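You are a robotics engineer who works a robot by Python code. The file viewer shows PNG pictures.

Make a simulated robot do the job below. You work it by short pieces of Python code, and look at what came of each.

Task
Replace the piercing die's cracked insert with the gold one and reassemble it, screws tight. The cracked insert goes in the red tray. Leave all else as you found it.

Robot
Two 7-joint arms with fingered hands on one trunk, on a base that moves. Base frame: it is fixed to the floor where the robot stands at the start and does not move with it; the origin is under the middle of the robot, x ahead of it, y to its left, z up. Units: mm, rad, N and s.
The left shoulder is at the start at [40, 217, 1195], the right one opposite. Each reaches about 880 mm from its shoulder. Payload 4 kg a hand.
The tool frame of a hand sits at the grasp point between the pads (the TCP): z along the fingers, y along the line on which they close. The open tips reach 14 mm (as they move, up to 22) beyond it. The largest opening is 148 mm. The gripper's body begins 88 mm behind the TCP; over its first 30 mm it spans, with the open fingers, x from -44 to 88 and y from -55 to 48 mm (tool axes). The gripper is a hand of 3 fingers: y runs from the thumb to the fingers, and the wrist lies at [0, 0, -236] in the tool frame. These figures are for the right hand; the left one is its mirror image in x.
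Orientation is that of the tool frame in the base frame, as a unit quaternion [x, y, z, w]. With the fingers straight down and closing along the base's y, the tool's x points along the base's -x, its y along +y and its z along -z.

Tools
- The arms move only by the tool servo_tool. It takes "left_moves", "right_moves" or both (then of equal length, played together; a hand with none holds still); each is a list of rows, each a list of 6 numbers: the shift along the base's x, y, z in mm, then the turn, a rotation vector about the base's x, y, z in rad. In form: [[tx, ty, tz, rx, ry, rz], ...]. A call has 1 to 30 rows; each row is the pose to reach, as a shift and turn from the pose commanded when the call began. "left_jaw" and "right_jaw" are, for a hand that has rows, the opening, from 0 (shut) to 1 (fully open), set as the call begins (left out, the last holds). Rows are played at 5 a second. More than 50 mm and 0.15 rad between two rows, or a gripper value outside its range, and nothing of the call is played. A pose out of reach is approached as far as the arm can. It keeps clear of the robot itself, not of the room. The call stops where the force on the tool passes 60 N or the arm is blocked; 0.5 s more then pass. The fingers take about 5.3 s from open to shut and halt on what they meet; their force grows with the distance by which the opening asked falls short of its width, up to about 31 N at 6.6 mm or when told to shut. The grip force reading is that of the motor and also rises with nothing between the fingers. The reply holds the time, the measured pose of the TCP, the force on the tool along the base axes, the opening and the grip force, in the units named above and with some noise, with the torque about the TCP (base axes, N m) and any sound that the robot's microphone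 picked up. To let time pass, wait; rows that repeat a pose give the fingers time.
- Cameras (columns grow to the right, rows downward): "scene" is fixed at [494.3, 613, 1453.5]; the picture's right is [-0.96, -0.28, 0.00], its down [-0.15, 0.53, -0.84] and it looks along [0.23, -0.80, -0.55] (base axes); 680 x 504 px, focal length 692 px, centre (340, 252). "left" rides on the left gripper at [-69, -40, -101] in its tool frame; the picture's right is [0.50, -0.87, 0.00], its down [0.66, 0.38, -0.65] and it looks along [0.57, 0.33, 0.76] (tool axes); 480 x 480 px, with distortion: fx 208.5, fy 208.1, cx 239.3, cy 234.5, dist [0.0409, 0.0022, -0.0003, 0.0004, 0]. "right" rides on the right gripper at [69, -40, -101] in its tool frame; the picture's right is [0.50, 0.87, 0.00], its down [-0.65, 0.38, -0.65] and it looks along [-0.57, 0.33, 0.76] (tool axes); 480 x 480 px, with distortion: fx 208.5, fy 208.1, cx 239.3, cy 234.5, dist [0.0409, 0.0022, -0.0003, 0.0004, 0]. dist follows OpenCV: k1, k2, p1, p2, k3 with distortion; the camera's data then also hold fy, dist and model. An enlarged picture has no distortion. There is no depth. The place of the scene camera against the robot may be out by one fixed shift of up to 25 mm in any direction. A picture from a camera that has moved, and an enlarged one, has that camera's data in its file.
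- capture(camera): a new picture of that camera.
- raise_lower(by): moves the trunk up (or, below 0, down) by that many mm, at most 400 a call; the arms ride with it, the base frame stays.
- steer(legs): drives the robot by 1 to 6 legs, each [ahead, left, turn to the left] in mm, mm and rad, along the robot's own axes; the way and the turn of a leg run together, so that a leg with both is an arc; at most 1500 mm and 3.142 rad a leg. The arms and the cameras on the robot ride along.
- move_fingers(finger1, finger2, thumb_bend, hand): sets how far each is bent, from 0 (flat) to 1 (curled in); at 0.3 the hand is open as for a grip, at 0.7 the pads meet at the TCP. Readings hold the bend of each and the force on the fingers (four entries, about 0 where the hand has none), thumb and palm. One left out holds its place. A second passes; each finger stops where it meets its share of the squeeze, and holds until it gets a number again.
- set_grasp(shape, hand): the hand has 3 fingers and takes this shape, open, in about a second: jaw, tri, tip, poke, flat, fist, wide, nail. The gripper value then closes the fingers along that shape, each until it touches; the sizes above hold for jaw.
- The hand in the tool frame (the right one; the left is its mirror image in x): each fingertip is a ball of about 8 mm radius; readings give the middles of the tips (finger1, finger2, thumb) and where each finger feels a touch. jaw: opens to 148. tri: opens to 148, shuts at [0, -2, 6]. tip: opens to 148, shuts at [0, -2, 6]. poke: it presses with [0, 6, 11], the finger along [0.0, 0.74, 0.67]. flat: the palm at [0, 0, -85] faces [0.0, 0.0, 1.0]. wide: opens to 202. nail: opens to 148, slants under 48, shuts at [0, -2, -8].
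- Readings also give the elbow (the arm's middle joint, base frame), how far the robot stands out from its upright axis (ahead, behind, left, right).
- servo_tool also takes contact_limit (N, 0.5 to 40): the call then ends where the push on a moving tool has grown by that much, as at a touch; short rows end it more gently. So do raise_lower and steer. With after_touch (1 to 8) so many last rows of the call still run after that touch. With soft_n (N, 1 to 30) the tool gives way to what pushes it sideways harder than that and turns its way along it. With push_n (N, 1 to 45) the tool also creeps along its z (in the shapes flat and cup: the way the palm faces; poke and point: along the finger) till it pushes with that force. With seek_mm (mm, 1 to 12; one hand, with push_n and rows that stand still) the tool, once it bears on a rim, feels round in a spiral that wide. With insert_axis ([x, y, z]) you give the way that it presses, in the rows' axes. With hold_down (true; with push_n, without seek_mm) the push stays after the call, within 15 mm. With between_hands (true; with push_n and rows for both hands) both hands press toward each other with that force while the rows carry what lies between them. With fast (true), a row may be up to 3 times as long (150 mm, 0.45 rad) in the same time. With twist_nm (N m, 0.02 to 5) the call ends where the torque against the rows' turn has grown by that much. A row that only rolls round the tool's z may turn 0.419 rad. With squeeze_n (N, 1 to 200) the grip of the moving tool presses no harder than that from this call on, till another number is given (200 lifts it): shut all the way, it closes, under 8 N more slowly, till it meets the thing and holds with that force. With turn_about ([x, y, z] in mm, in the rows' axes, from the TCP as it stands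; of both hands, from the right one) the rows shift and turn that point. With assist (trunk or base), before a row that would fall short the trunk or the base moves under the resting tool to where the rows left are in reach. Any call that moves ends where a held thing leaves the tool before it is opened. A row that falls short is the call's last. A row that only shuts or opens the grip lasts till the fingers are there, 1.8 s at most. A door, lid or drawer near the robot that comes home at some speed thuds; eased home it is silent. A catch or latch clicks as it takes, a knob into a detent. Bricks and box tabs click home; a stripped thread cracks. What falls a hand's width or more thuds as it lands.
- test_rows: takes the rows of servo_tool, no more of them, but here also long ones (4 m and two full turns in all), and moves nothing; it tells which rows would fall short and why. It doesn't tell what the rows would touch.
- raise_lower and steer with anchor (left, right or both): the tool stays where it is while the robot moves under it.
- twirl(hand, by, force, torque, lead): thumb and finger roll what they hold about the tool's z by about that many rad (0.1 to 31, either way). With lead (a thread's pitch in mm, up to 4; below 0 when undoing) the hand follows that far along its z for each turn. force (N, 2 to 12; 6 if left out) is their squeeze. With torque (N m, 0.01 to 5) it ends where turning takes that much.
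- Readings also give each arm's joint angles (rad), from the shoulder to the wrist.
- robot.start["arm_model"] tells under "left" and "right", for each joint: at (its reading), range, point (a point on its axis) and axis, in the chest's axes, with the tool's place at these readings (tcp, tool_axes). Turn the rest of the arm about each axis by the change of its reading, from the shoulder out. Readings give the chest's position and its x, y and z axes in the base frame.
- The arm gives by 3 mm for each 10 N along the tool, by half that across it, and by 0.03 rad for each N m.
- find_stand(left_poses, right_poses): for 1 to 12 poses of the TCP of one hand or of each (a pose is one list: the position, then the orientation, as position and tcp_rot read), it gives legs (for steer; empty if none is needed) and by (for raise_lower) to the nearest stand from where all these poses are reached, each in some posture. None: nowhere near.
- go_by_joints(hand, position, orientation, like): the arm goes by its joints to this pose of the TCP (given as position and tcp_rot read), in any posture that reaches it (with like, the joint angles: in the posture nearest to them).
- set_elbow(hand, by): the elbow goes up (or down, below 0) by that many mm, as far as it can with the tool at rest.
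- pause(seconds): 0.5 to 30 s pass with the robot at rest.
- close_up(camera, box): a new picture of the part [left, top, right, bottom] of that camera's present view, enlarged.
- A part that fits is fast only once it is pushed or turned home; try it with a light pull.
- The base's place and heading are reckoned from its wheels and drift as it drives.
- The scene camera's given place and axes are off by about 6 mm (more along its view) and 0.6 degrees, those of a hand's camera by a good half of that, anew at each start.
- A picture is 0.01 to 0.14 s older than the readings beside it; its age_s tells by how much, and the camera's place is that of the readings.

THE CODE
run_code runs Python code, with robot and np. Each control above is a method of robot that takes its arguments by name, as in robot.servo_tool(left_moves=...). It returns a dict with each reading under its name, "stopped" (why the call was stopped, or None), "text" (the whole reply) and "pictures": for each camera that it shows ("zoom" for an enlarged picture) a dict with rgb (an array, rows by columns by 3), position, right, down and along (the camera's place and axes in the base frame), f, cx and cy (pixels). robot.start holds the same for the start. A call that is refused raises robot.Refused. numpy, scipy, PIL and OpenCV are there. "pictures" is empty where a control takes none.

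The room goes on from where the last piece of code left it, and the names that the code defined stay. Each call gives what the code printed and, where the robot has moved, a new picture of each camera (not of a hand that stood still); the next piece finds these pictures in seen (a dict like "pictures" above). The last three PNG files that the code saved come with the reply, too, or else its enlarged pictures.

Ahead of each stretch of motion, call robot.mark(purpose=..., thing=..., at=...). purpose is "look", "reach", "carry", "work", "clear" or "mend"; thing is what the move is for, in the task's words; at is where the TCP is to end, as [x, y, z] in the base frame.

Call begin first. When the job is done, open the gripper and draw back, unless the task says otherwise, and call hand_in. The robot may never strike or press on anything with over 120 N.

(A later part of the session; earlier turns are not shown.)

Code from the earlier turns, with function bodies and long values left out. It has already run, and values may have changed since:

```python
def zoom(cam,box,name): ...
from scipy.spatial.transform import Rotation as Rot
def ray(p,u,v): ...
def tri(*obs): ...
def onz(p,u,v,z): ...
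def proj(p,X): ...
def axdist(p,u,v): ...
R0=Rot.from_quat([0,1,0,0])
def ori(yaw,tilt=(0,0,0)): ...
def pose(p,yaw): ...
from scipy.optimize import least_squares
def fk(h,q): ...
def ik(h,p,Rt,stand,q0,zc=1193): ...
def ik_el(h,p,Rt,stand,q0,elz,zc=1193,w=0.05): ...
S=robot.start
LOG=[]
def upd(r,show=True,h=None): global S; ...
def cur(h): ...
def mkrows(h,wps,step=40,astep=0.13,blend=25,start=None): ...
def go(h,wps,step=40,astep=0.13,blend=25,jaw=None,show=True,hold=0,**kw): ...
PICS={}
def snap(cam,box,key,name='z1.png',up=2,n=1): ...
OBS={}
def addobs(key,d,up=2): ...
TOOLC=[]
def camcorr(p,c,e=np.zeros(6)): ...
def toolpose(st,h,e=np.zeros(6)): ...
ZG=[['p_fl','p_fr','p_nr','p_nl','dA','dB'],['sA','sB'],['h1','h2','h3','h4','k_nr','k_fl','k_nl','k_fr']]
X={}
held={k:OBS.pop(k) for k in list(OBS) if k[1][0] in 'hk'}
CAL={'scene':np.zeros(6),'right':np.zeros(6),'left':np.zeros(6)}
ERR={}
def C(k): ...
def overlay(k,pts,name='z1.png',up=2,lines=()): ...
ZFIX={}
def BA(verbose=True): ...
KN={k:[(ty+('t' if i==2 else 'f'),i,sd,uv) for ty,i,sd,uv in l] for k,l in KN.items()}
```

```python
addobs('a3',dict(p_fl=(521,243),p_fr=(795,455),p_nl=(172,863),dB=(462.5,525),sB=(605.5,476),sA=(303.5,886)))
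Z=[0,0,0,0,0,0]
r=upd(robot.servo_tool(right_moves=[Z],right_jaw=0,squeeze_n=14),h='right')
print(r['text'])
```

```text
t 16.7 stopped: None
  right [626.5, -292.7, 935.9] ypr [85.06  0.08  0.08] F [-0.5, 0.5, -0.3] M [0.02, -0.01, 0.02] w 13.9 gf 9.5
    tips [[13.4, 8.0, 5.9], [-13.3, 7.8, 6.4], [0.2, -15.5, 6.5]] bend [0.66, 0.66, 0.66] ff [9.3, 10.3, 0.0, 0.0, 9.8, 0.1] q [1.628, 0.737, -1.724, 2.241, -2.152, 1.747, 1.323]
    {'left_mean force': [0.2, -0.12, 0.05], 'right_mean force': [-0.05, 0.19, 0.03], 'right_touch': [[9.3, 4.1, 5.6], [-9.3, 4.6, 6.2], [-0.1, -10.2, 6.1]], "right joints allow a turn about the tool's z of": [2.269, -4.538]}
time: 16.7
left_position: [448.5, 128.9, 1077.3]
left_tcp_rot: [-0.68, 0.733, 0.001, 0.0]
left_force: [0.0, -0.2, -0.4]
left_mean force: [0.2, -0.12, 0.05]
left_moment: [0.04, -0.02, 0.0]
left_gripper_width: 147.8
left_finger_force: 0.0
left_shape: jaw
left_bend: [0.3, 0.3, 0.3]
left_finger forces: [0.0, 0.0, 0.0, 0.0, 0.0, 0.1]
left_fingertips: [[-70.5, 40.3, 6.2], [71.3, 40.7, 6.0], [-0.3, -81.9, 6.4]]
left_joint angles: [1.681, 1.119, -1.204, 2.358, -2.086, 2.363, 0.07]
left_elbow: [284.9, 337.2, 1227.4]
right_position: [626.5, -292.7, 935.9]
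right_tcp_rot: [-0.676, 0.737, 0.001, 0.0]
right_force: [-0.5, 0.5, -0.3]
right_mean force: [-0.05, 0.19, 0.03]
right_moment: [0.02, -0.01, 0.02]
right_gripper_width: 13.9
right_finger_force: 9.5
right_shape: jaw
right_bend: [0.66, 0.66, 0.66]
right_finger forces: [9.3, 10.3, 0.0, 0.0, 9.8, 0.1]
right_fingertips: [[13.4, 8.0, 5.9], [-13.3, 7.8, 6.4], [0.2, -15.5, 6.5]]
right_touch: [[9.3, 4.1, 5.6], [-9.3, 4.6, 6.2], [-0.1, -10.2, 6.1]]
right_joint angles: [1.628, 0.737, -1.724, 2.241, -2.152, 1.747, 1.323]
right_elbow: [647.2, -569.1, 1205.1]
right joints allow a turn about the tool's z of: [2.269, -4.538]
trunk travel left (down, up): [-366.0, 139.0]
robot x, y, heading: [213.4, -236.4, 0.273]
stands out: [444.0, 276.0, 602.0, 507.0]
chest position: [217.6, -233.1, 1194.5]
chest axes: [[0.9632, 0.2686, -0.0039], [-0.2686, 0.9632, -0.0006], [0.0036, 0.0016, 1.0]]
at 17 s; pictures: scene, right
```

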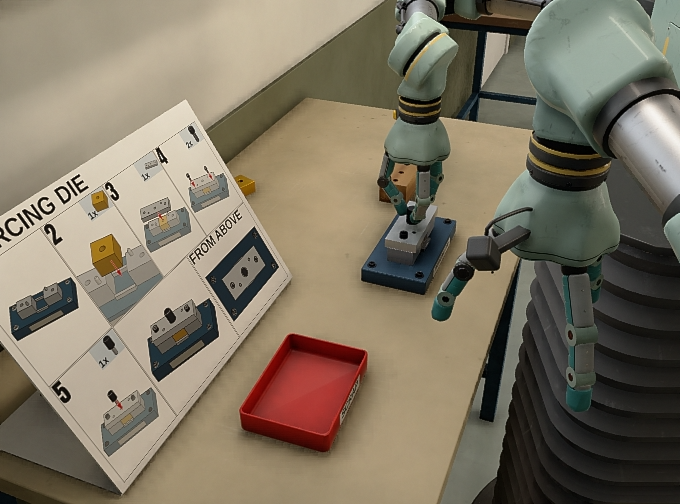

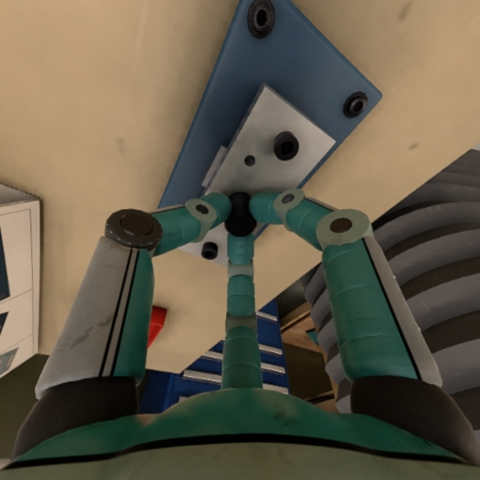

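```python
ST={}
ST['punch_grip']=LOG[-1]
TOOLC.append(('punch',LOG[-1],[0,0,6],0.4))
robot.mark(purpose='carry',thing='punch, out of the die to the wooden block',at=[680,-535,913])
p0,Rs=cur('right')
go('right',[(p0+[0,0,48],None)],step=8,contact_limit=12)
p=snap('right',[170,120,310,260],'a4','z1.png',n=2)
p=snap('scene',[355,150,468,263],'s4','z2.png',n=2)
```

```text
t 20.1 stopped: None
  right [626.8, -292.4, 982.0] ypr [85.06  0.08  0.08] F [-0.8, 0.5, -1.1] M [0.04, 0.03, 0.02] w 14.3 gf 14.1
    tips [[13.4, 8.0, 5.9], [-13.3, 7.8, 6.4], [0.2, -15.5, 6.5]] bend [0.67, 0.66, 0.66] ff [12.5, 14.1, 0.0, 0.1, 13.9, 0.0] q [1.719, 0.74, -1.67, 2.241, -2.058, 1.815, 1.279]
    {'right_touch': [[9.3, 5.2, 5.4], [-8.6, 5.5, 6.1], [0.2, -9.7, 7.0]], "right joints allow a turn about the tool's z of": [2.269, -4.363]}
at 20 s; pictures: scene, right, z1.png, z2.png
```

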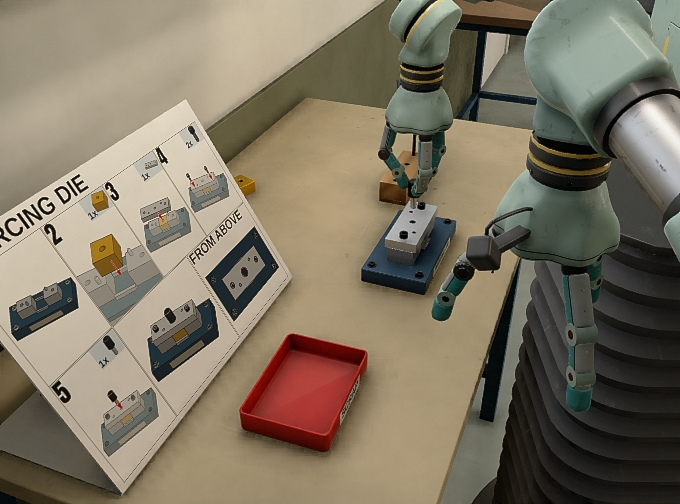

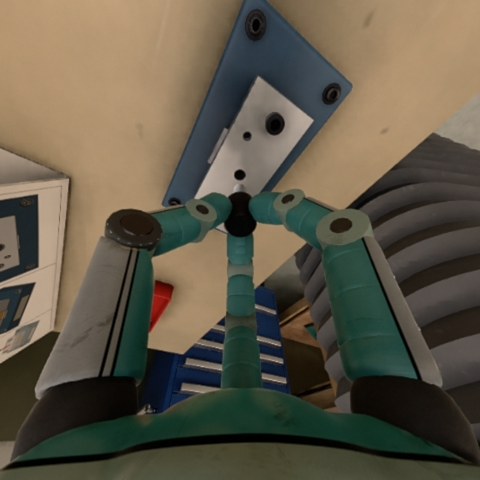

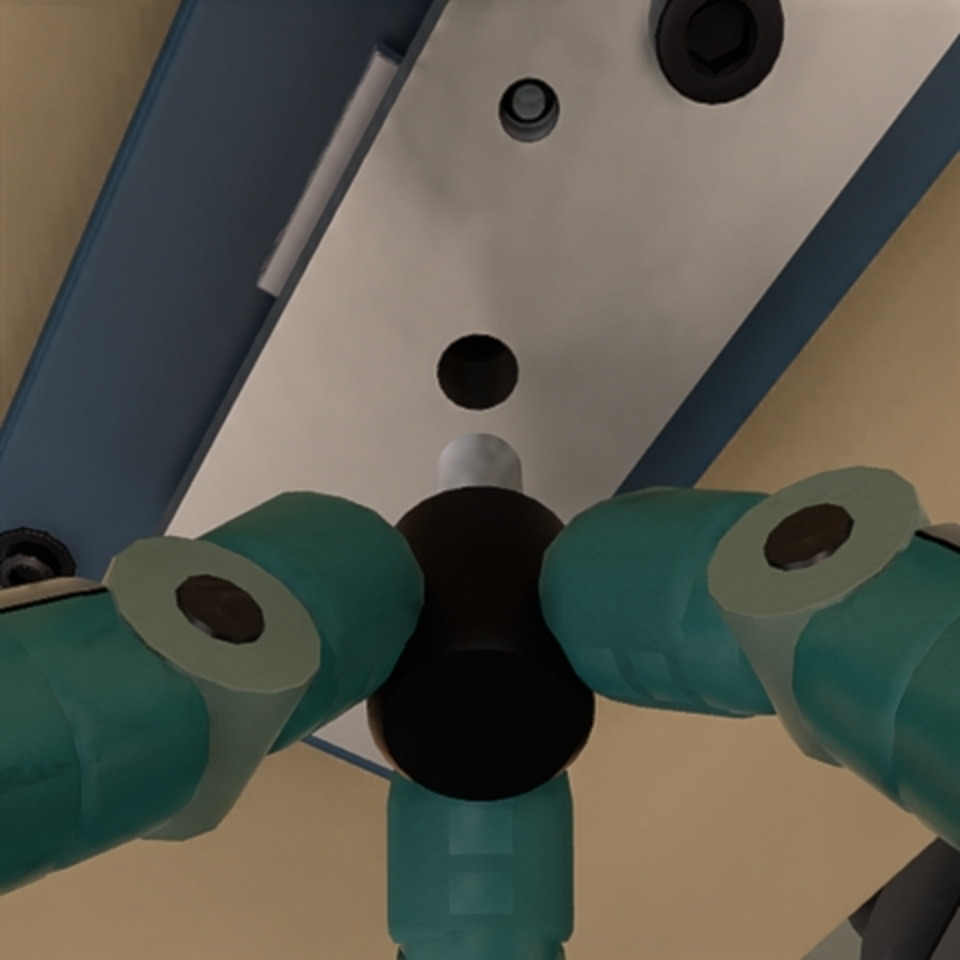

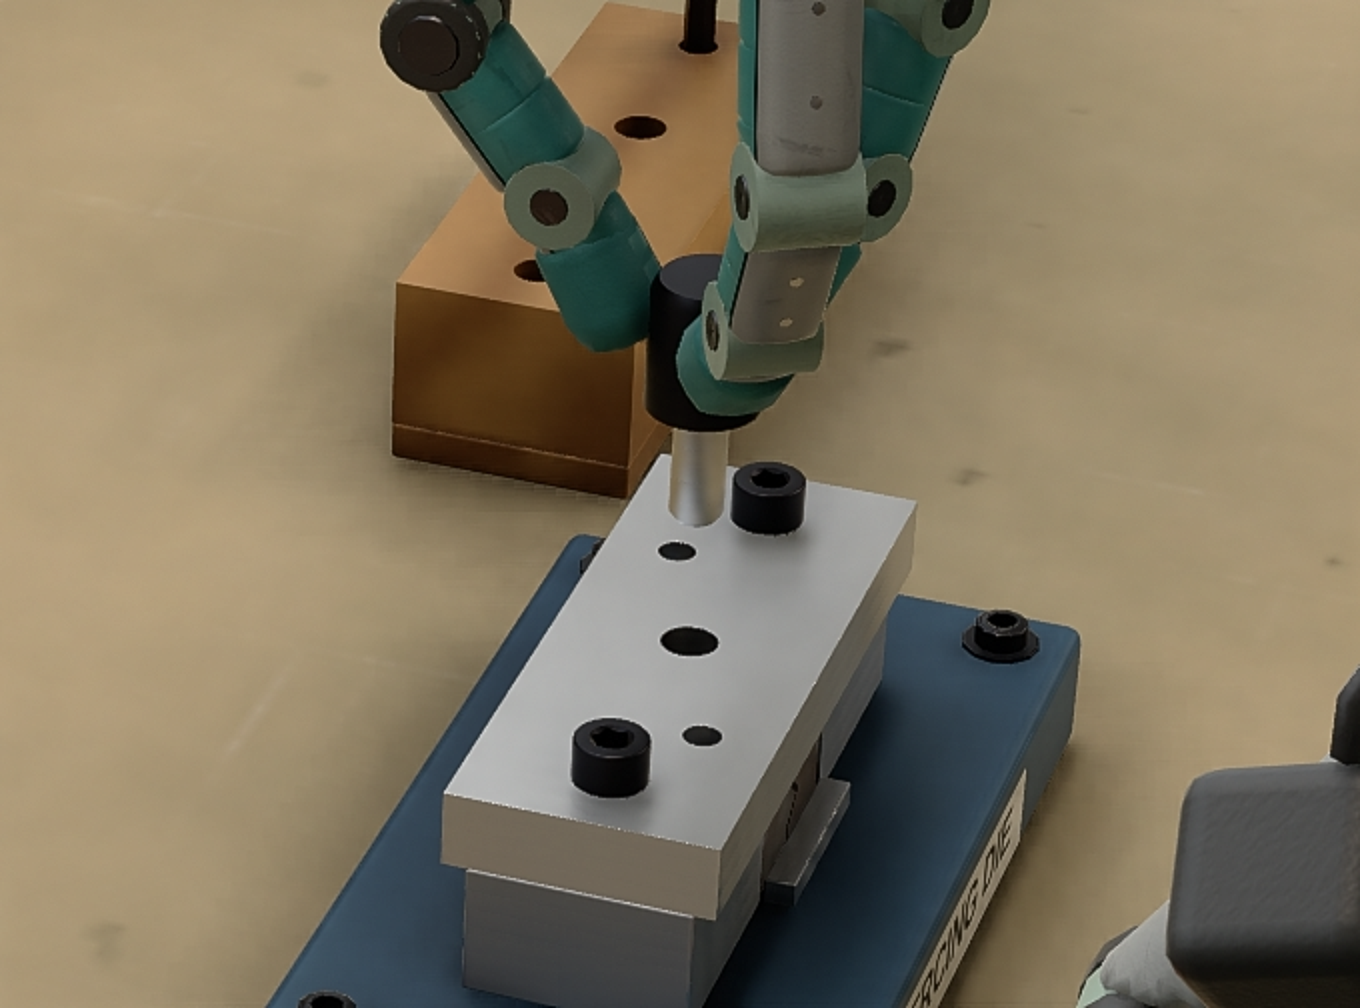

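```python
addobs('a4',dict(dB=(529,110),ph=(478,372),sB=(720,37)))
addobs('s4',dict(p_fr=(916,501),p_nr=(721,849),p_nl=(443,794),dA=(702,736),dB=(677,551),ph=(689.5,641),sA=(611,736),sB=(769.5,478),k_nl=(398,282)))
ZG[0].append('ph');OBS.update(held);ZFIX['h1']=(890,1.5)
BA()
robot.mark(purpose='carry',thing='punch, to its hole in the wooden block',at=[float(X['h3'][0]),float(X['h3'][1]),913])
go('right',[((X['h3'][0],X['h3'][1]+12,1000),ori(174))],step=30,astep=0.145)
p=snap('right',[120,60,360,300],'a5','z1.png',n=2)
p=snap('scene',[350,90,470,210],'s5','z2.png',n=2)
```

```text
res a4 sB [-0.29 -1.22]
  toolc punch [ 0.24 -0.31]
cost 25.8
scene [-9.97 10.4  13.2 ] [ 0.19 -0.35 -0.44] +- [3.39 4.02 4.48]
right [-2.54  1.35  0.29] [ 0.03 -0.14  0.19] +- [0.54 0.53 2.18]
left [-0. -0.  0.] [0. 0. 0.] +- [2.2 2.2 2.2]
dA [ 618.4  -261.74  914.73] [0.43 0.43 2.31]
dB [ 634.08 -321.95  914.76] [0.4  0.38 2.31]
h1 [ 688.6  -467.95  890.  ] [1.23 5.27 1.5 ]
h2 [ 685.11 -500.92  890.  ] [1.26 5.44 1.51]
h3 [ 681.08 -537.07  890.  ] [1.31 5.63 1.51]
h4 [ 676.53 -578.47  890.  ] [1.37 5.85 1.51]
k_fl [ 700.14 -594.33  890.  ] [1.49 5.97 1.51]
k_nl [ 714.69 -455.86  890.  ] [1.32 5.23 1.51]
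k_nr [ 665.14 -450.34  890.  ] [1.11 5.17 1.51]
p_fl [ 643.18 -356.1   914.73] [0.42 0.43 2.31]
p_fr [ 595.69 -350.83  914.74] [0.43 0.43 2.31]
p_nl [ 656.73 -232.65  914.7 ] [0.47 0.5  2.31]
p_nr [ 608.91 -227.5   914.75] [0.47 0.51 2.31]
ph [ 626.36 -292.15  914.73] [0.42 0.4  2.31]
punch [ 626.12 -292.21  938.45] [0.38 0.35 2.29]
sA [ 631.23 -245.49  922.45] [0.44 0.46 2.3 ]
sB [ 621.07 -338.57  922.46] [0.4  0.39 2.3 ]
t 23.8 stopped: None
  right [680.4, -522.7, 1002.4] ypr [173.58   0.11   0.01] F [0.3, 0.5, -0.6] M [0.02, 0.0, -0.01] w 14.3 gf 13.9
    tips [[13.8, 7.3, 5.2], [-13.3, 7.8, 6.4], [0.2, -15.5, 6.5]] bend [0.67, 0.66, 0.66] ff [12.8, 13.7, 0.0, 0.0, 14.0, 0.0] q [2.08, 1.339, -2.014, 2.094, -2.056, 1.897, -1.066]
    {'right_touch': [[9.2, 4.1, 6.1], [-9.0, 5.9, 7.2], [-0.1, -10.2, 6.0]], "right joints allow a turn about the tool's z of": [4.189, -1.92]}
at 24 s; pictures: scene, right, z1.png, z2.png
```

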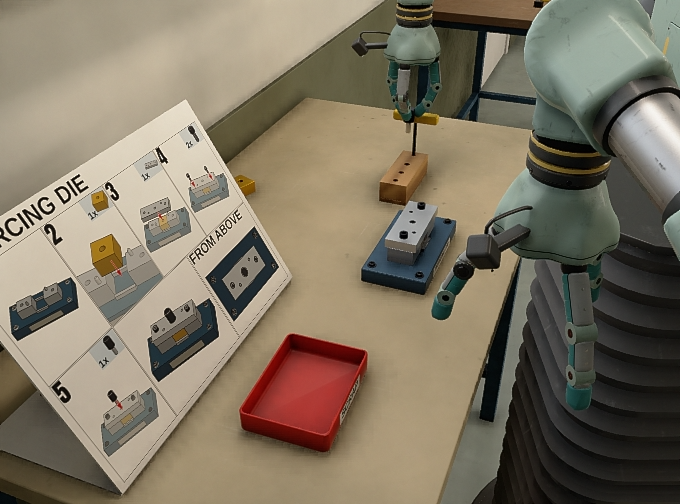

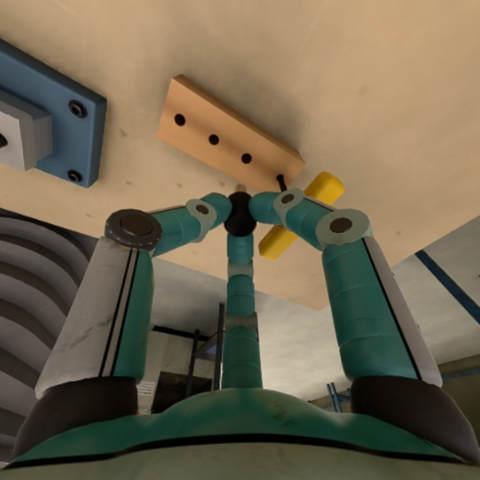

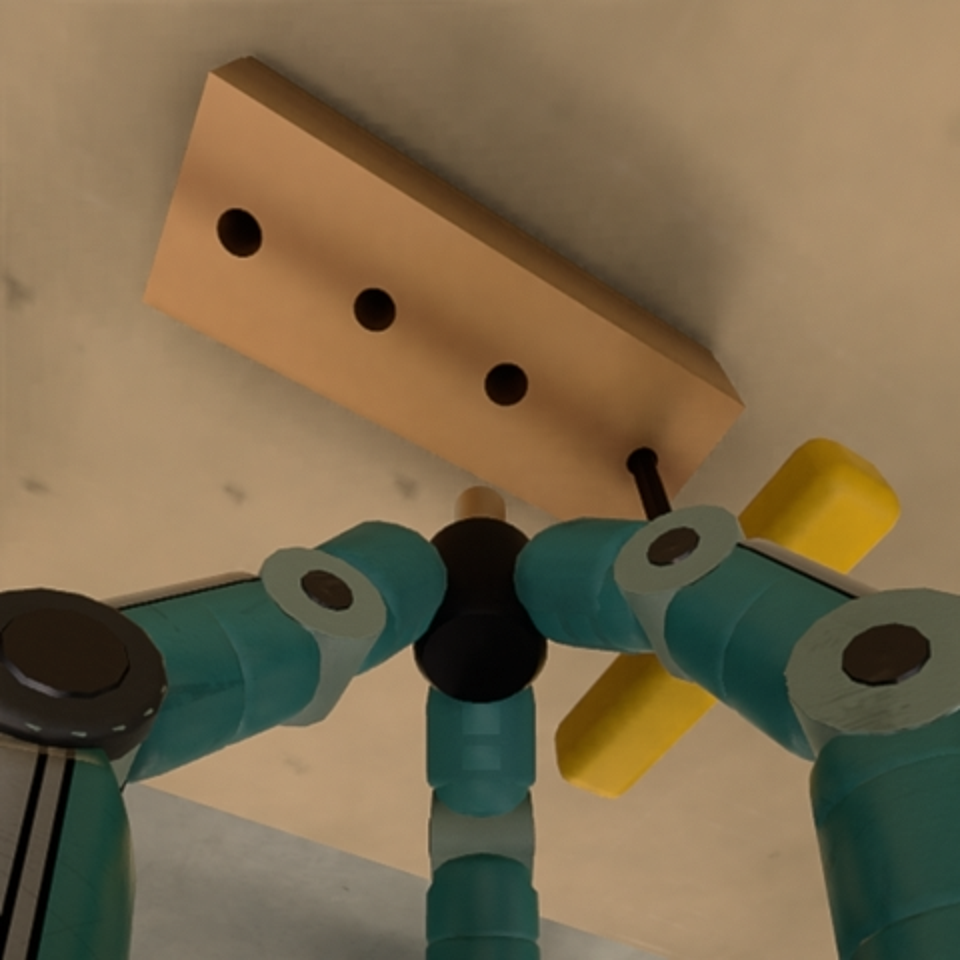

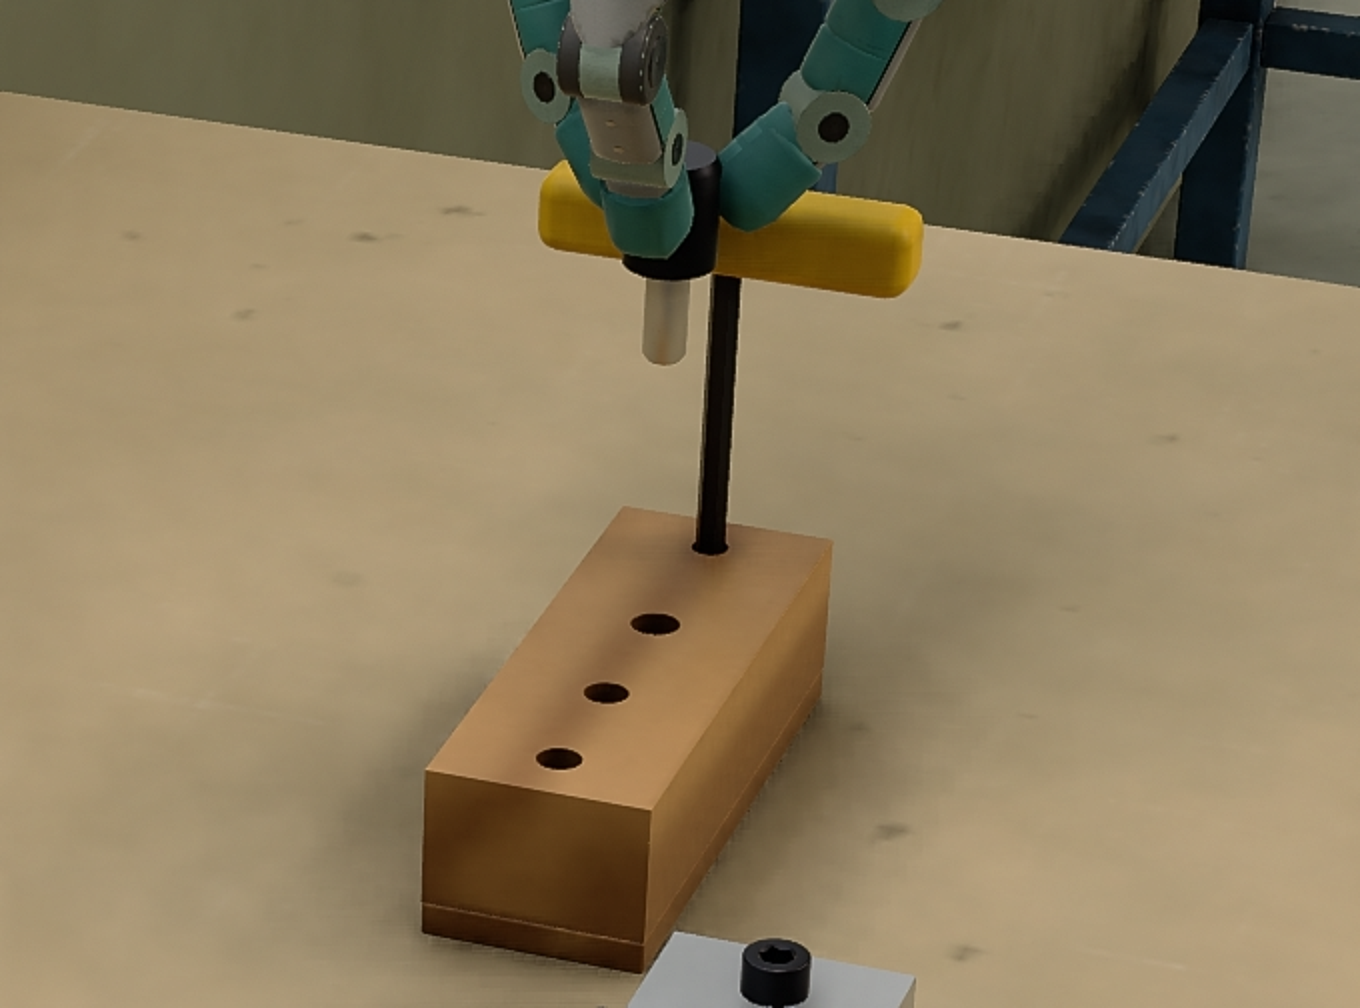

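```python
addobs('a5',dict(h1=(240,233),h2=(375,309.5),h3=(506,384),h4=(642,463),k_nl=(210,73),k_nr=(144,301),k_fl=(745,406)))
addobs('s5',dict(h1=(559,758.5),h2=(606,692.5),h3=(655.5,623.5),h4=(710,547),k_nl=(427,769),k_nr=(651,809),k_fl=(623,507),k_fr=(833,541)))
p=snap('right',[0,80,120,200],'a5b','z1.png',n=2)
p=snap('right',[240,155,360,275],'a5c','z2.png',n=2)
p=snap('scene',[345,10,465,130],'s5b','z3.png',n=2)
```

```text
at 24 s; pictures: z1.png, z2.png, z3.png
```

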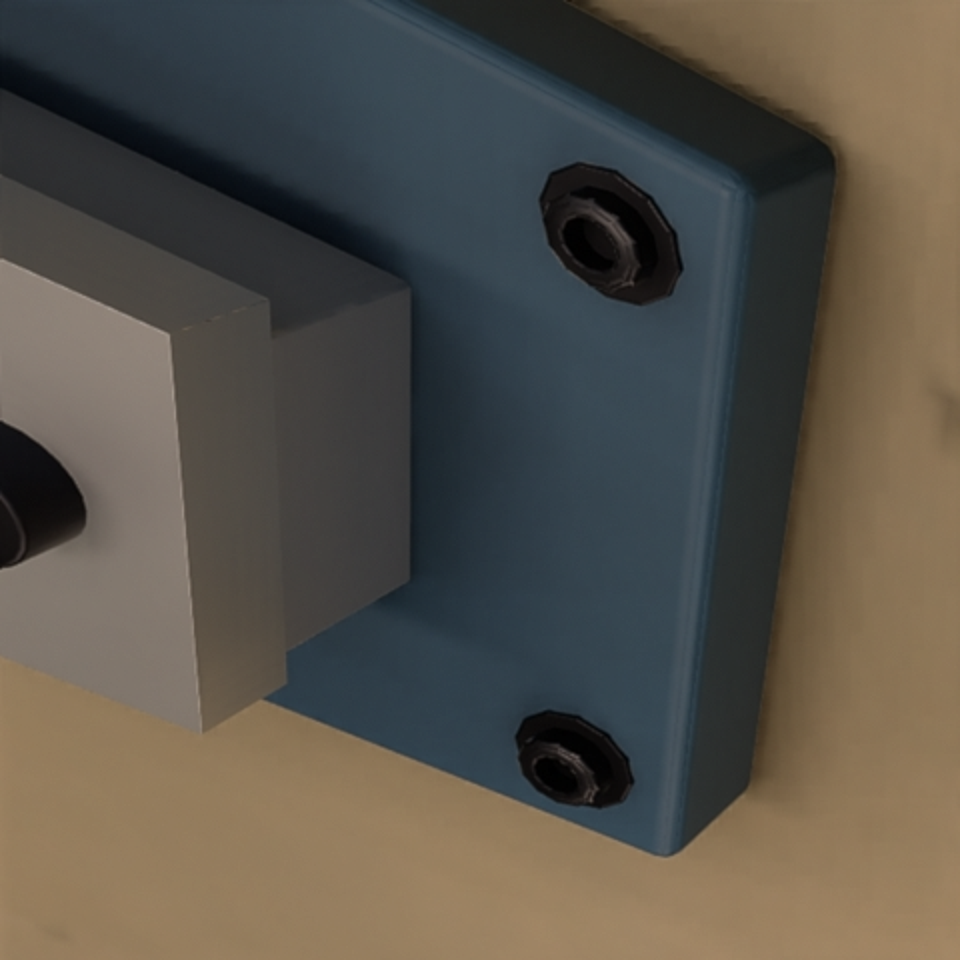

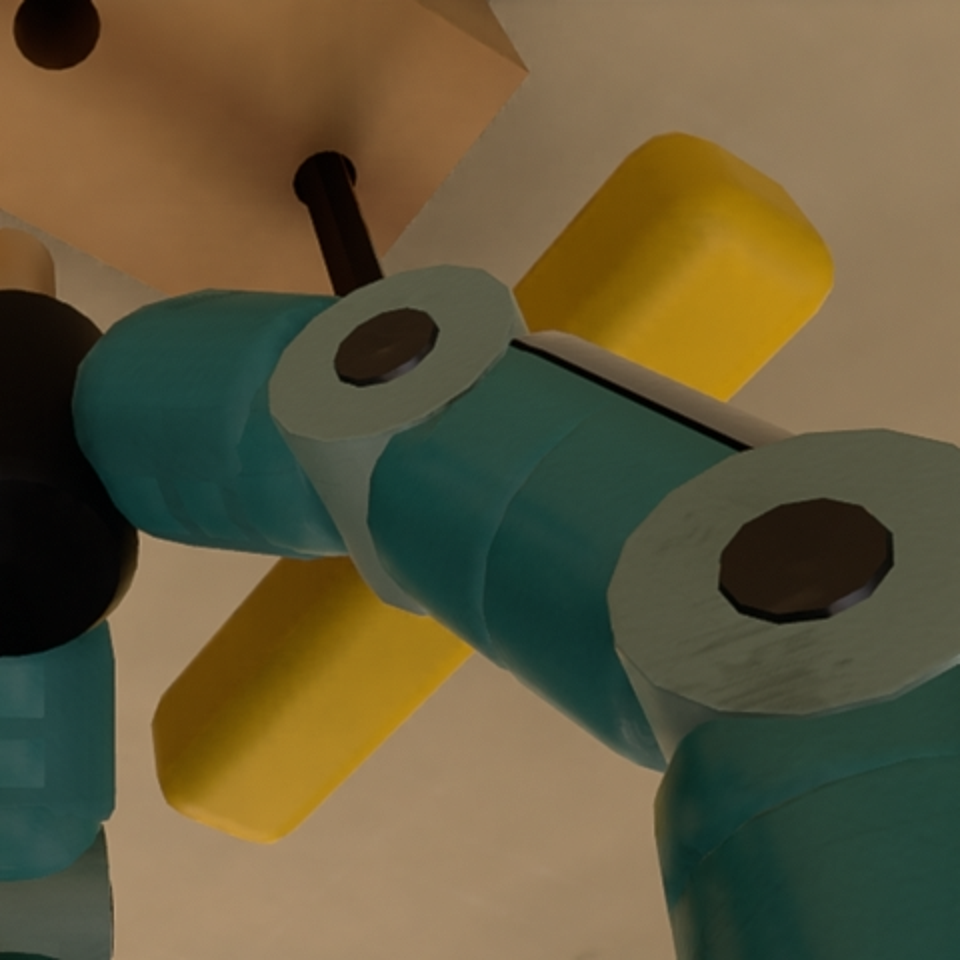

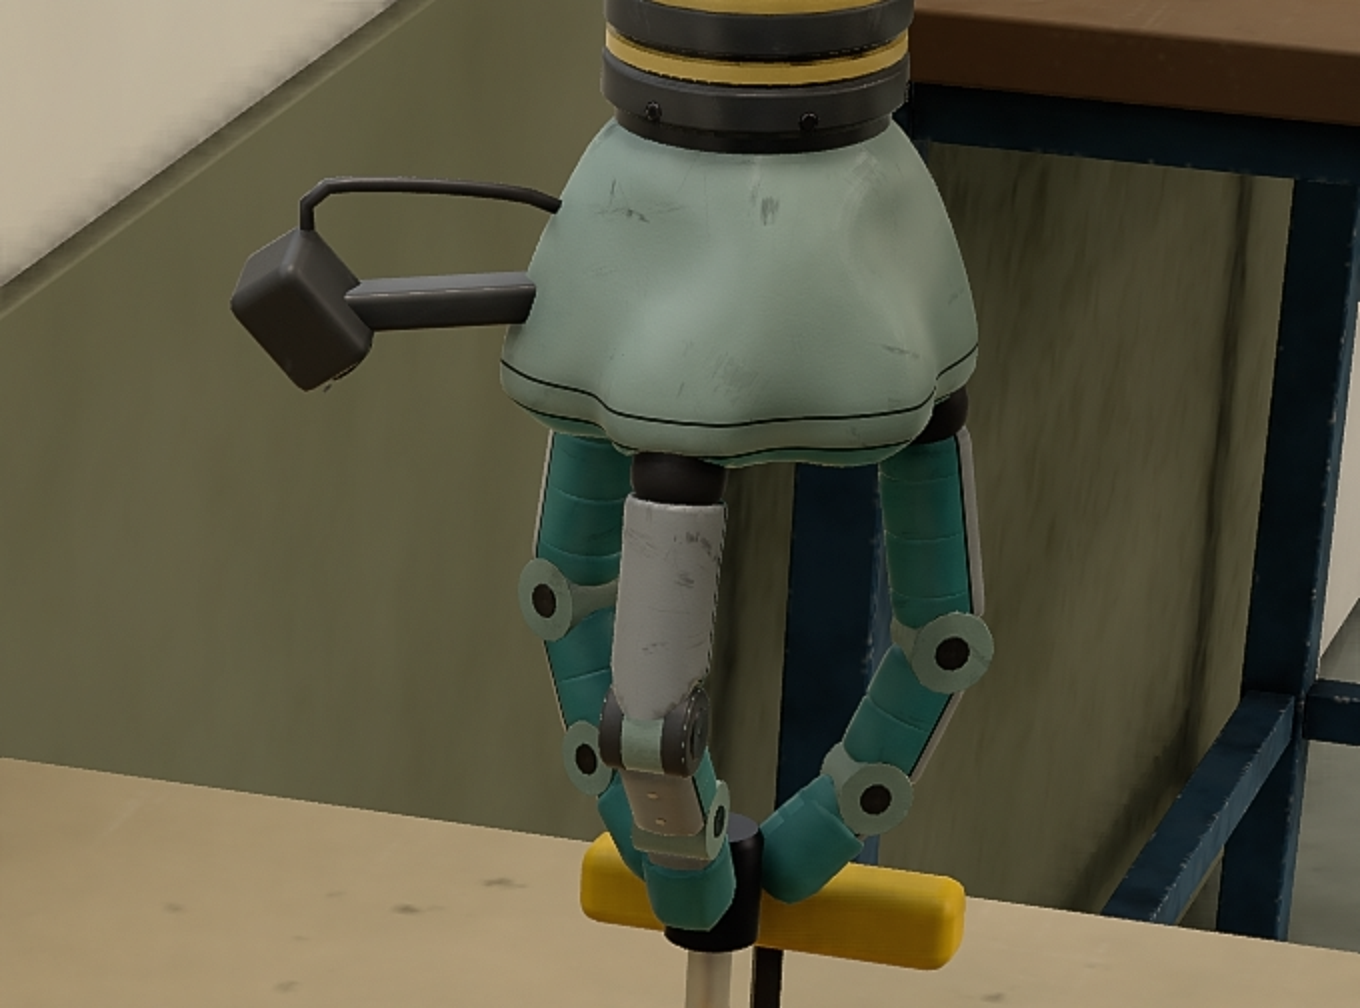

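```python
addobs('a5b',dict(p_fl=(170,335),p_fr=(201,734)))
addobs('a5c',dict(k_fl=(529,71),h3=(57,27)))
ZFIX.pop('h1')
KN['a5']=[('dt',2,1,(327,590)),('df',0,-1,(673,546)),('mf',0,-1,(886,653))]
KN['s5b']=[('df',0,-1,(585,759)),('mf',0,-1,(544,600)),('df',1,1,(876,798)),('mf',1,1,(953,653))]
BA(2)
def sdbox(P,hs,r):
    q=np.abs(P)-(hs-r);return np.linalg.norm(np.maximum(q,0),axis=-1)+np.minimum(q.max(-1),0)-r
def raysd(o,d,c,Rm,hs,r):
    t0=(c-o)@d;tt=t0+np.linspace(-60,60,601);return sdbox(((o+tt[:,None]*d)-c)@Rm,hs,r).min()
sil={'a5c':[(515,288),(580,217),(650,142),(677,131),(740,160),(785,188),(825,240),(833,275),(815,310),(725,400),(473,652),(380,747),(290,834),(265,843),(210,829),(165,798),(152,725),(165,690),(225,620),(281,560)],
's1':[(382,610),(383,650),(400,666),(560,690),(750,717),(785,695),(791,640),(770,619),(600,593),(420,569),(392,585)]}
rs=[ray(C(k),u/2,v/2) for k in sil for u,v in sil[k]]
def fh(x):
    Rm=Rot.from_euler('zyx',x[3:6],degrees=True).as_matrix()
    return np.r_[[raysd(o,d,x[:3],Rm,x[6:9],x[9]) for o,d in rs],x[5]*.3]
s=least_squares(fh,[676,-578,966,-5,0,0,42,8,8,3],diff_step=None,x_scale=1.0);print(s.x,s.fun);HND=s.x
```

```text
res a4 sB [-0.28 -1.22]
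  kn a2w dt 2 [0.34 0.15] [ 50.84  10.18 -18.62]
  kn a2w df 0 [0.08 1.25] [ 57.27   8.52 -13.66]
  kn s2 dt 2 [-0.67 -0.09] [ 50.84  10.18 -18.62]
  kn s2 df 0 [1.25 0.46] [ 57.27   8.52 -13.66]
  kn s2 df 1 [-0.82  0.61] [ 57.27   8.52 -13.66]
  kn s1 dt 2 [-0. -0.] [ 77.94  11.   -19.54]
  kn s1 mt 2 [-0.  0.] [ 65.35  11.   -50.82]
  kn s1 df 1 [-0.18 -0.02] [ 78.31   8.45 -18.32]
  kn s1 mf 1 [-0.06 -0.15] [ 66.77   8.92 -50.21]
  kn s1 df 0 [0.16 0.02] [ 78.31   8.45 -18.32]
  kn s1 mf 0 [0.21 0.17] [ 66.77   8.92 -50.21]
  kn a5 dt 2 [-0.  0.] [ 24.52  11.   -19.37]
  kn a5 df 0 [-0.04 -0.56] [ 32.64   6.92 -10.85]
  kn a5 mf 0 [-0.11 -0.04] [ 46.82   7.59 -41.6 ]
  kn s5b df 0 [-0.21 -0.73] [ 32.64   6.92 -10.85]
  kn s5b mf 0 [-0.65 -0.34] [ 46.82   7.59 -41.6 ]
  kn s5b df 1 [-0.71  0.12] [ 32.64   6.92 -10.85]
  kn s5b mf 1 [-0.28  0.13] [ 46.82   7.59 -41.6 ]
  toolc punch [ 0.37 -0.12]
cost 37.3
scene [-8.59  8.6  12.75] [ 0.17 -0.24 -0.47] +- [2.06 2.81 3.36]
right [-2.55  1.27  0.25] [-0.12 -0.06  0.2 ] +- [0.33 0.44 2.17]
left [-0.  0.  0.] [ 0.  0. -0.] +- [2.2 2.2 2.2]
dA [ 618.17 -262.14  915.37] [0.37 0.35 2.24]
dB [ 633.78 -322.22  915.4 ] [0.3  0.24 2.24]
h1 [ 687.39 -464.36  892.6 ] [0.35 0.39 2.26]
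h2 [ 683.86 -497.08  892.61] [0.38 0.45 2.26]
h3 [ 679.92 -532.69  892.62] [0.4  0.48 2.26]
h4 [ 675.26 -574.34  892.62] [0.47 0.64 2.26]
k_fl [ 698.69 -590.51  892.58] [0.47 0.64 2.26]
k_fr [ 648.93 -584.87  892.6 ] [0.55 0.96 2.26]
k_nl [ 713.39 -452.33  892.6 ] [0.33 0.36 2.26]
k_nr [ 664.26 -447.08  892.58] [0.35 0.38 2.26]
p_fl [ 642.87 -356.25  915.37] [0.29 0.24 2.23]
p_fr [ 595.44 -351.    915.41] [0.34 0.26 2.24]
p_nl [ 656.42 -233.18  915.3 ] [0.36 0.4  2.24]
p_nr [ 608.71 -227.98  915.38] [0.41 0.42 2.24]
ph [ 626.1  -292.53  915.36] [0.34 0.31 2.24]
punch [ 625.91 -292.51  939.03] [0.32 0.27 2.23]
sA [ 630.99 -245.95  923.04] [0.36 0.38 2.23]
sB [ 620.82 -338.77  923.07] [0.31 0.24 2.23]
[ 675.35 -574.16  969.9    -6.1    -0.28    0.26   42.56    8.9     9.2     5.65] [-0.01 -0.27 -0.09  0.17 -0.28 -0.1  -0.06  0.1  -0.11 -0.11 -0.02  0.17  0.02 -0.15 -0.08 -0.22 -0.04  0.26  0.28 -0.07  0.13  0.06  0.09 -0.01 -0.33  0.31
  0.07  0.02  0.25 -0.14  0.16  0.08]
at 24 s; pictures: none, as the robot has not moved
```

```python
ey=np.array([np.sin(np.radians(6.2)),np.cos(np.radians(6.2)),0]);ex=np.array([ey[1],-ey[0],0]);ez=np.array([0,0,1.])
RP=ori(174,-2*ex);axP=-RP.apply([0,0,1]);print(axP)
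go('right',[(X['h3']+axP*52,RP)],step=20)
print(X['h3']+axP*52)
p=snap('right',[190,140,290,240],'a6','z1.png',n=2)
p=snap('scene',[350,90,470,210],'s6','z2.png',n=2)
```

```text
[0.   0.03 1.  ]
t 25.2 stopped: None
  right [681.0, -533.8, 943.8] ypr [174.15  -0.26  -1.62] F [0.5, -0.1, -0.3] M [0.01, -0.01, 0.02] w 14.3 gf 14.0
    tips [[13.8, 7.3, 5.2], [-13.3, 7.8, 6.4], [0.2, -15.5, 6.5]] bend [0.67, 0.66, 0.66] ff [12.7, 13.6, 0.0, 0.0, 14.0, 0.0] q [1.991, 1.342, -2.112, 2.103, -2.103, 1.721, -0.986]
    {'right_touch': [[8.8, 4.7, 6.3], [-9.3, 4.8, 5.8], [0.4, -9.6, 5.5]], "right joints allow a turn about the tool's z of": [4.014, -2.094]}
[ 680.12 -530.88  944.59]
at 25 s; pictures: scene, right, z1.png, z2.png
```

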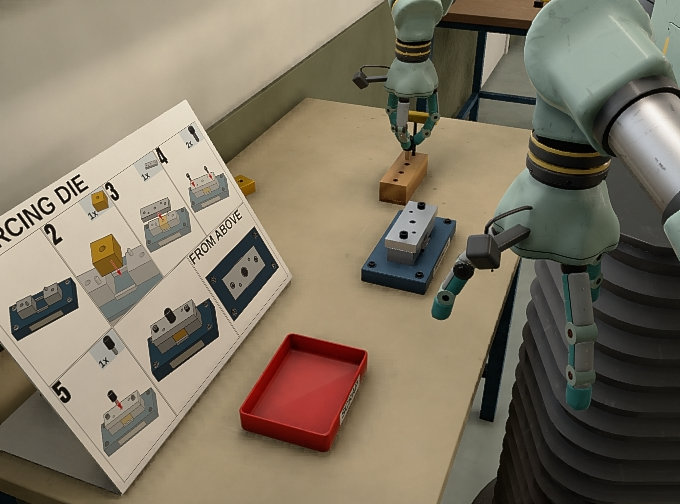

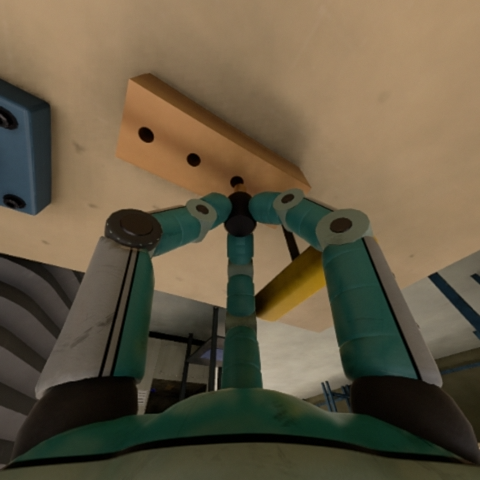

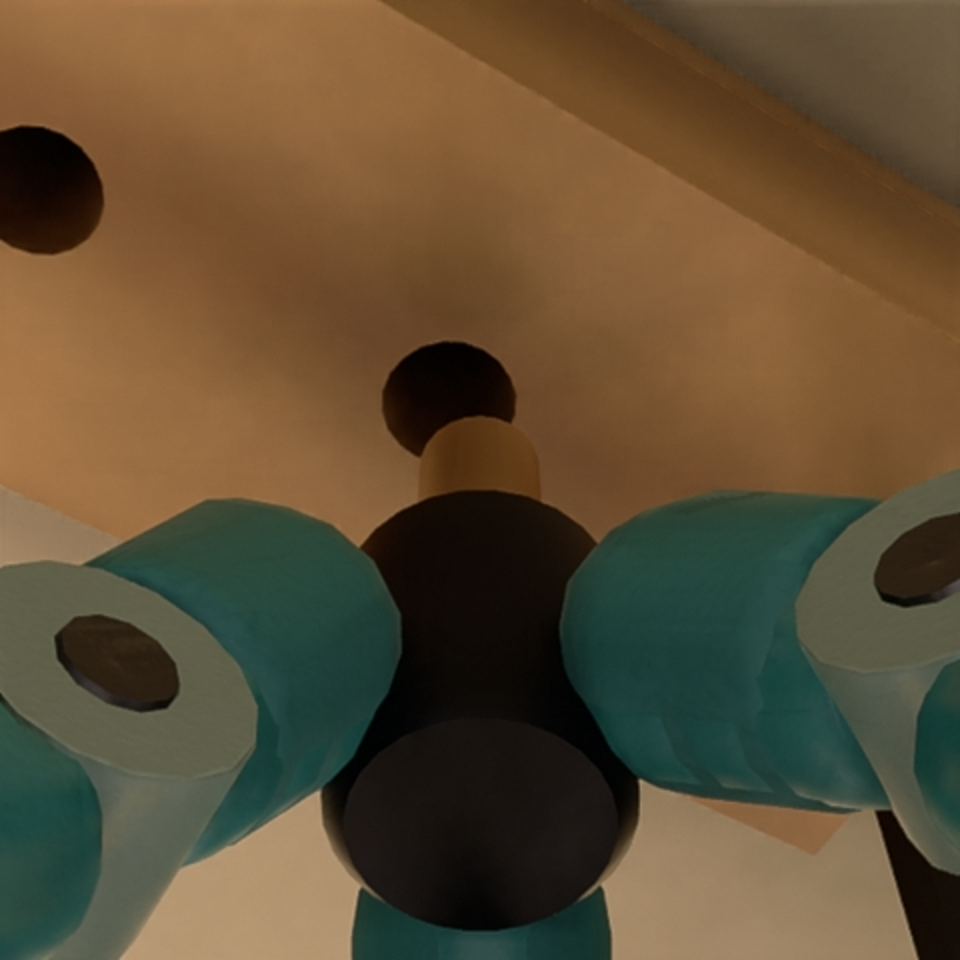

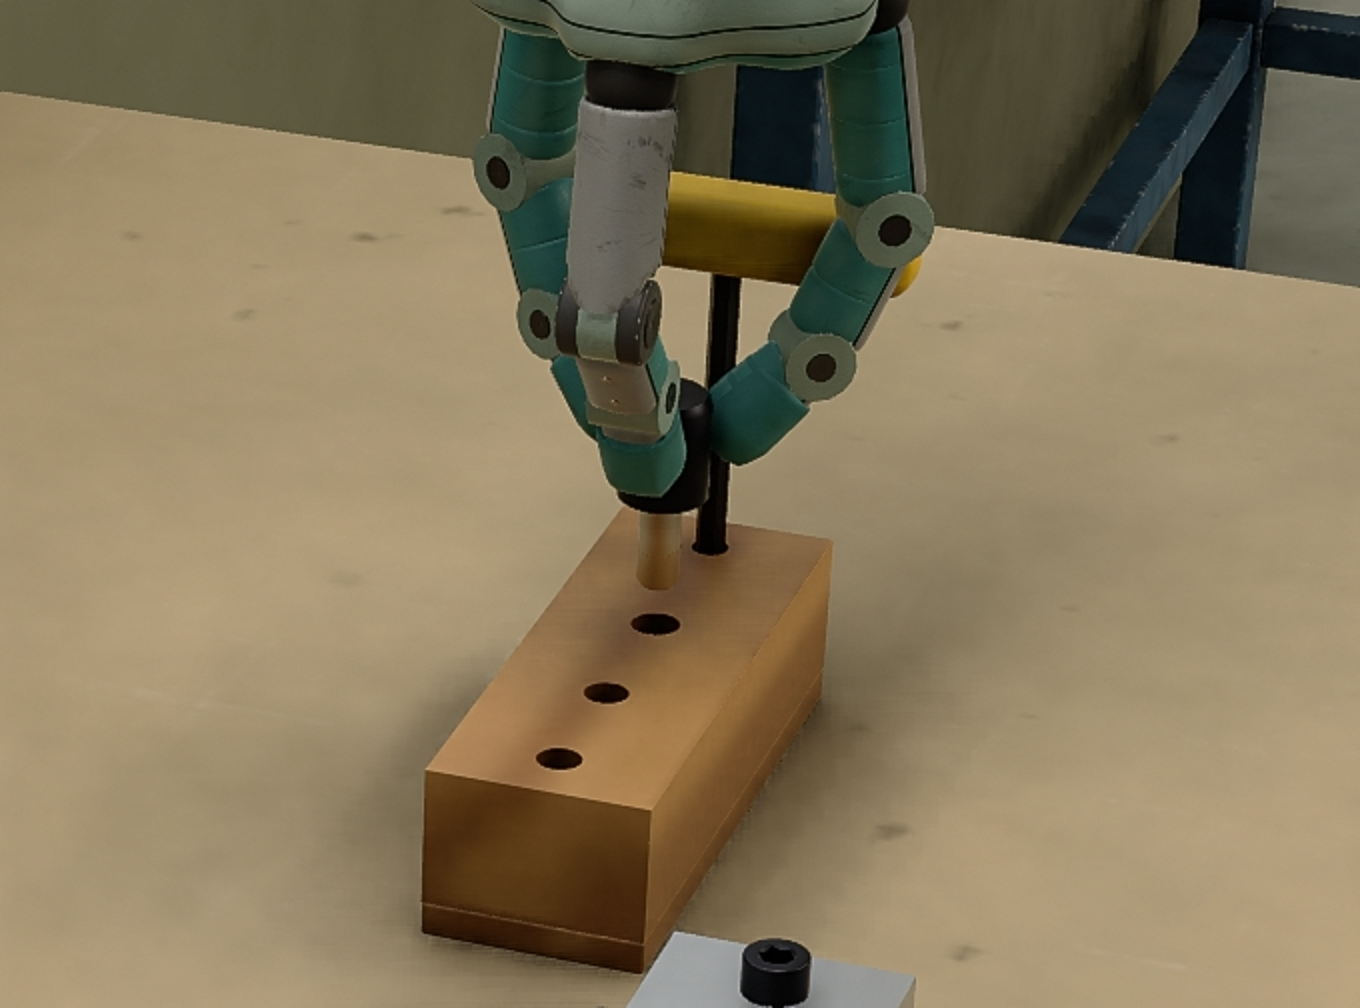

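```python
def camtool(p,st,h='right'):
    t,Rt=toolpose(st,h);return Rt.inv().apply(p['position']-t),Rt.inv().apply(p['along']),Rt.inv().apply(p['right'])
for k in ['a1','a2','a2w','a3','a4','a5','a5b','a5c','a6']:
    a,b,c=camtool(PICS[k],PICS[k]['S']);print(k,a,b*100,c*100)
print([(l['time'],l['chest position']) for l in LOG])
p=snap('right',[190,140,290,240],'a6b',None);print(camtool(p,S))
print(onz(C('a6'),449/2,402/2,892.6))
```

```text
a1 [ 70.68 -39.48 -99.17] [-56.71  32.8   75.55] [50.03 86.58 -0.04]
a2 [ 69.92 -39.97 -99.6 ] [-56.63  32.65  75.68] [50.05 86.58  0.1 ]
a2w [ 69.92 -39.97 -99.6 ] [-56.63  32.65  75.68] [50.05 86.58  0.1 ]
a3 [  69.35  -40.27 -100.65] [-56.59  32.86  75.62] [50.14 86.52 -0.07]
a4 [  69.55  -39.   -100.45] [-56.52  32.5   75.82] [49.96 86.63  0.11]
a5 [ 68.88 -38.06 -99.64] [-56.61  32.73  75.65] [49.95 86.63 -0.09]
a5b [ 68.88 -38.06 -99.64] [-56.61  32.73  75.65] [49.95 86.63 -0.09]
a5c [ 68.88 -38.06 -99.64] [-56.61  32.73  75.65] [49.95 86.63 -0.09]
a6 [  68.21  -39.32 -100.32] [-56.64  32.8   75.61] [50.25 86.46  0.14]
[(2.8, [3.6, -0.0, 1193.9]), (8.7, [5.1, -0.3, 1195.7]), (11.3, [217.4, -235.9, 1194.7]), (13.2, [217.6, -233.2, 1194.6]), (15.3, [217.5, -233.2, 1194.5]), (16.7, [217.6, -233.1, 1194.5]), (20.1, [217.6, -233.2, 1194.5]), (23.8, [215.5, -234.6, 1194.6]), (25.2, [215.5, -234.7, 1194.3])]
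(array([  68.21,  -39.32, -100.32]), array([-0.57,  0.33,  0.76]), array([0.5 , 0.86, 0.  ]))
[ 679.5  -533.63  892.6 ]
at 25 s; pictures: 071_zoom.png
```

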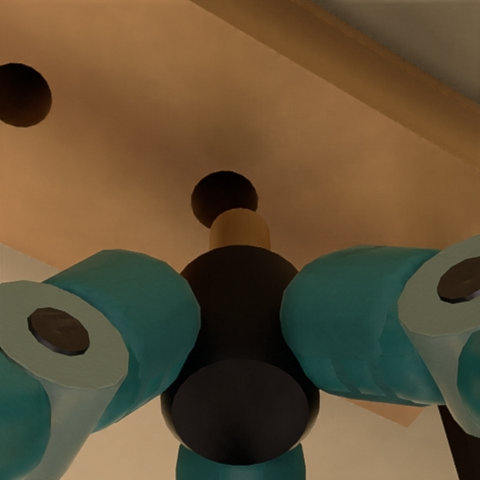

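```python
print(S['pictures'].keys(), seen['right']['position'],PICS['a6']['position'])
if 'right' in S['pictures']:print(S['pictures']['right']['position'])
ks=['a1','a2','a3','a4','a5','a6']
def camR(p): return Rot.from_matrix(np.array([p['right'],p['down'],p['along']]).T)
CT={'right':(np.mean([camtool(PICS[k],PICS[k]['S'])[0] for k in ks],0),Rot.concatenate([Rot.from_quat(PICS[k]['S']['right_tcp_rot']).inv()*camR(PICS[k]) for k in ks]).mean())}
print(CT['right'][0],camtool(robot.start['pictures']['right'],robot.start)[0])
def tcp_from_cam(p,h='right'):
    Rt=camR(p)*CT[h][1].inv();return p['position']-Rt.apply(CT[h][0]),Rt
def ypr(Rt): return (Rt*R0.inv()).as_euler('zyx',degrees=True)
for k in ks:
    t,Rt=tcp_from_cam(PICS[k]);print(k,t,ypr(Rt),PICS[k]['S']['right_position'],ERR.get((PICS[k]['S']['time'],'right'),np.zeros(6))*[1,1,1,57,57,57])
r=robot.test_rows(right_moves=[Z]);print(r['text'])
r=robot.capture(camera='right');print(r['text'],r['pictures']['right']['position'])
```

```text
dict_keys([]) [ 752.4 -498.8 1043.5] [ 752.4 -498.8 1043.5]
[ 69.43 -39.35 -99.97] [ 67.5  -41.9  -99.91]
a1 [ 605.13 -373.33 1078.72] [90.46  0.32 -0.03] [605.1, -372.2, 1079.4] [ 0.09  0.31  0.06  0.09 -0.01 -0.02]
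a2 [ 625.57 -291.33  984.9 ] [85.05 -0.05  0.  ] [624.9, -290.8, 985.3] [-0.06  0.13  0.38  0.06 -0.01 -0.01]
a3 [ 627.35 -292.52  936.22] [85.11 -0.02  0.08] [626.6, -292.5, 935.5] [-0.16 -0.11  0.05  0.    0.   -0.04]
a4 [ 626.72 -292.65  982.27] [84.99 -0.03 -0.03] [626.8, -292.4, 982.0] [ 0.35 -0.26 -0.07  0.01 -0.05  0.11]
a5 [ 679.71 -523.94 1002.07] [173.5    0.09  -0.06] [680.4, -522.7, 1002.4] [-0.   -0.14 -0.42 -0.11 -0.12  0.  ]
a6 [ 679.73 -533.78  944.21] [174.28  -0.19  -1.58] [681.0, -533.8, 943.8] [0. 0. 0. 0. 0. 0.]
every row is in reach
right fingertips at the last pose, as now bent (base frame): [[693.0, -542.0, 938.0], [667.0, -541.0, 937.0], [682.0, -519.0, 937.0]]
taken [ 752.4 -498.8 1043.5]
at 25 s; pictures: scene
```

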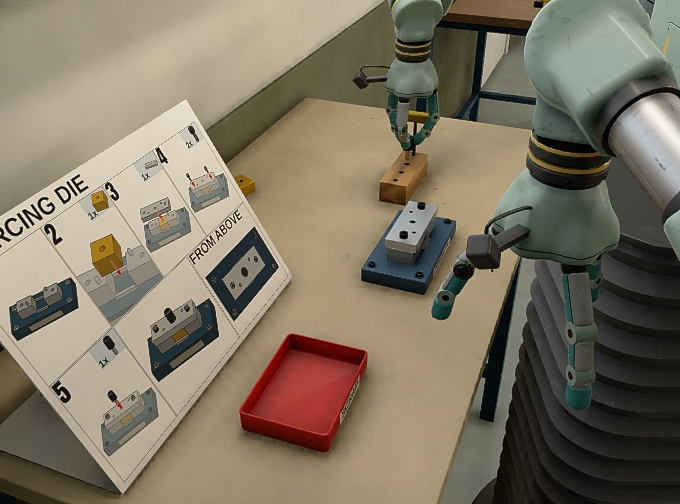

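```python
def C0(k):
    p=PICS[k] if isinstance(k,str) else k
    return camcorr(p,CAL[p['cam']])
def toolR(p): return camR(p)*CT['right'][1].inv()
c=C0('a4');hp=onz(c,478/2,372/2,915.36);off=toolR(PICS['a4']).inv().apply(c['position']-hp);print('from a4',off, CT['right'][0]+CAL['right'][:3])
c=C0('a3');hp=np.mean([onz(c,*OBS['a3',n],X[n][2])-X[n] for n in ['p_fl','p_fr','dB','sB']],0)+X['ph'];off3=toolR(PICS['a3']).inv().apply(c['position']-hp);print('from a3',off3)
CAMT=np.r_[off[:2],-99.7]
def tcp_pic(k):
    p=PICS[k] if isinstance(k,str) else k
    Rt=toolR(p);return C0(p)['position']-Rt.apply(CAMT),Rt
for k in ['a4','a6']:
    t,Rt=tcp_pic(k);print(k,[proj(C0(k),t+Rt.apply([0,0,z]))*2 for z in (-3.5,20,42)])
t,Rt=tcp_pic('a6');hp=onz(C0('a6'),449/2,402/2,892.6);print(t,hp,Rt.inv().apply(hp-t))
```

```text
from a4 [  67.22  -39.17 -166.64] [ 66.88 -38.08 -99.72]
from a3 [  66.88  -39.12 -120.58]
a4 [array([480.07, 732.21]), array([479.19, 581.9 ]), array([478.55, 471.79])]
a6 [array([480.27, 834.77]), array([479.04, 625.08]), array([478.15, 471.47])]
[ 679.28 -534.82  944.25] [ 679.5  -533.63  892.6 ] [-0.22 -2.6  51.6 ]
at 25 s; pictures: none, as the robot has not moved
```

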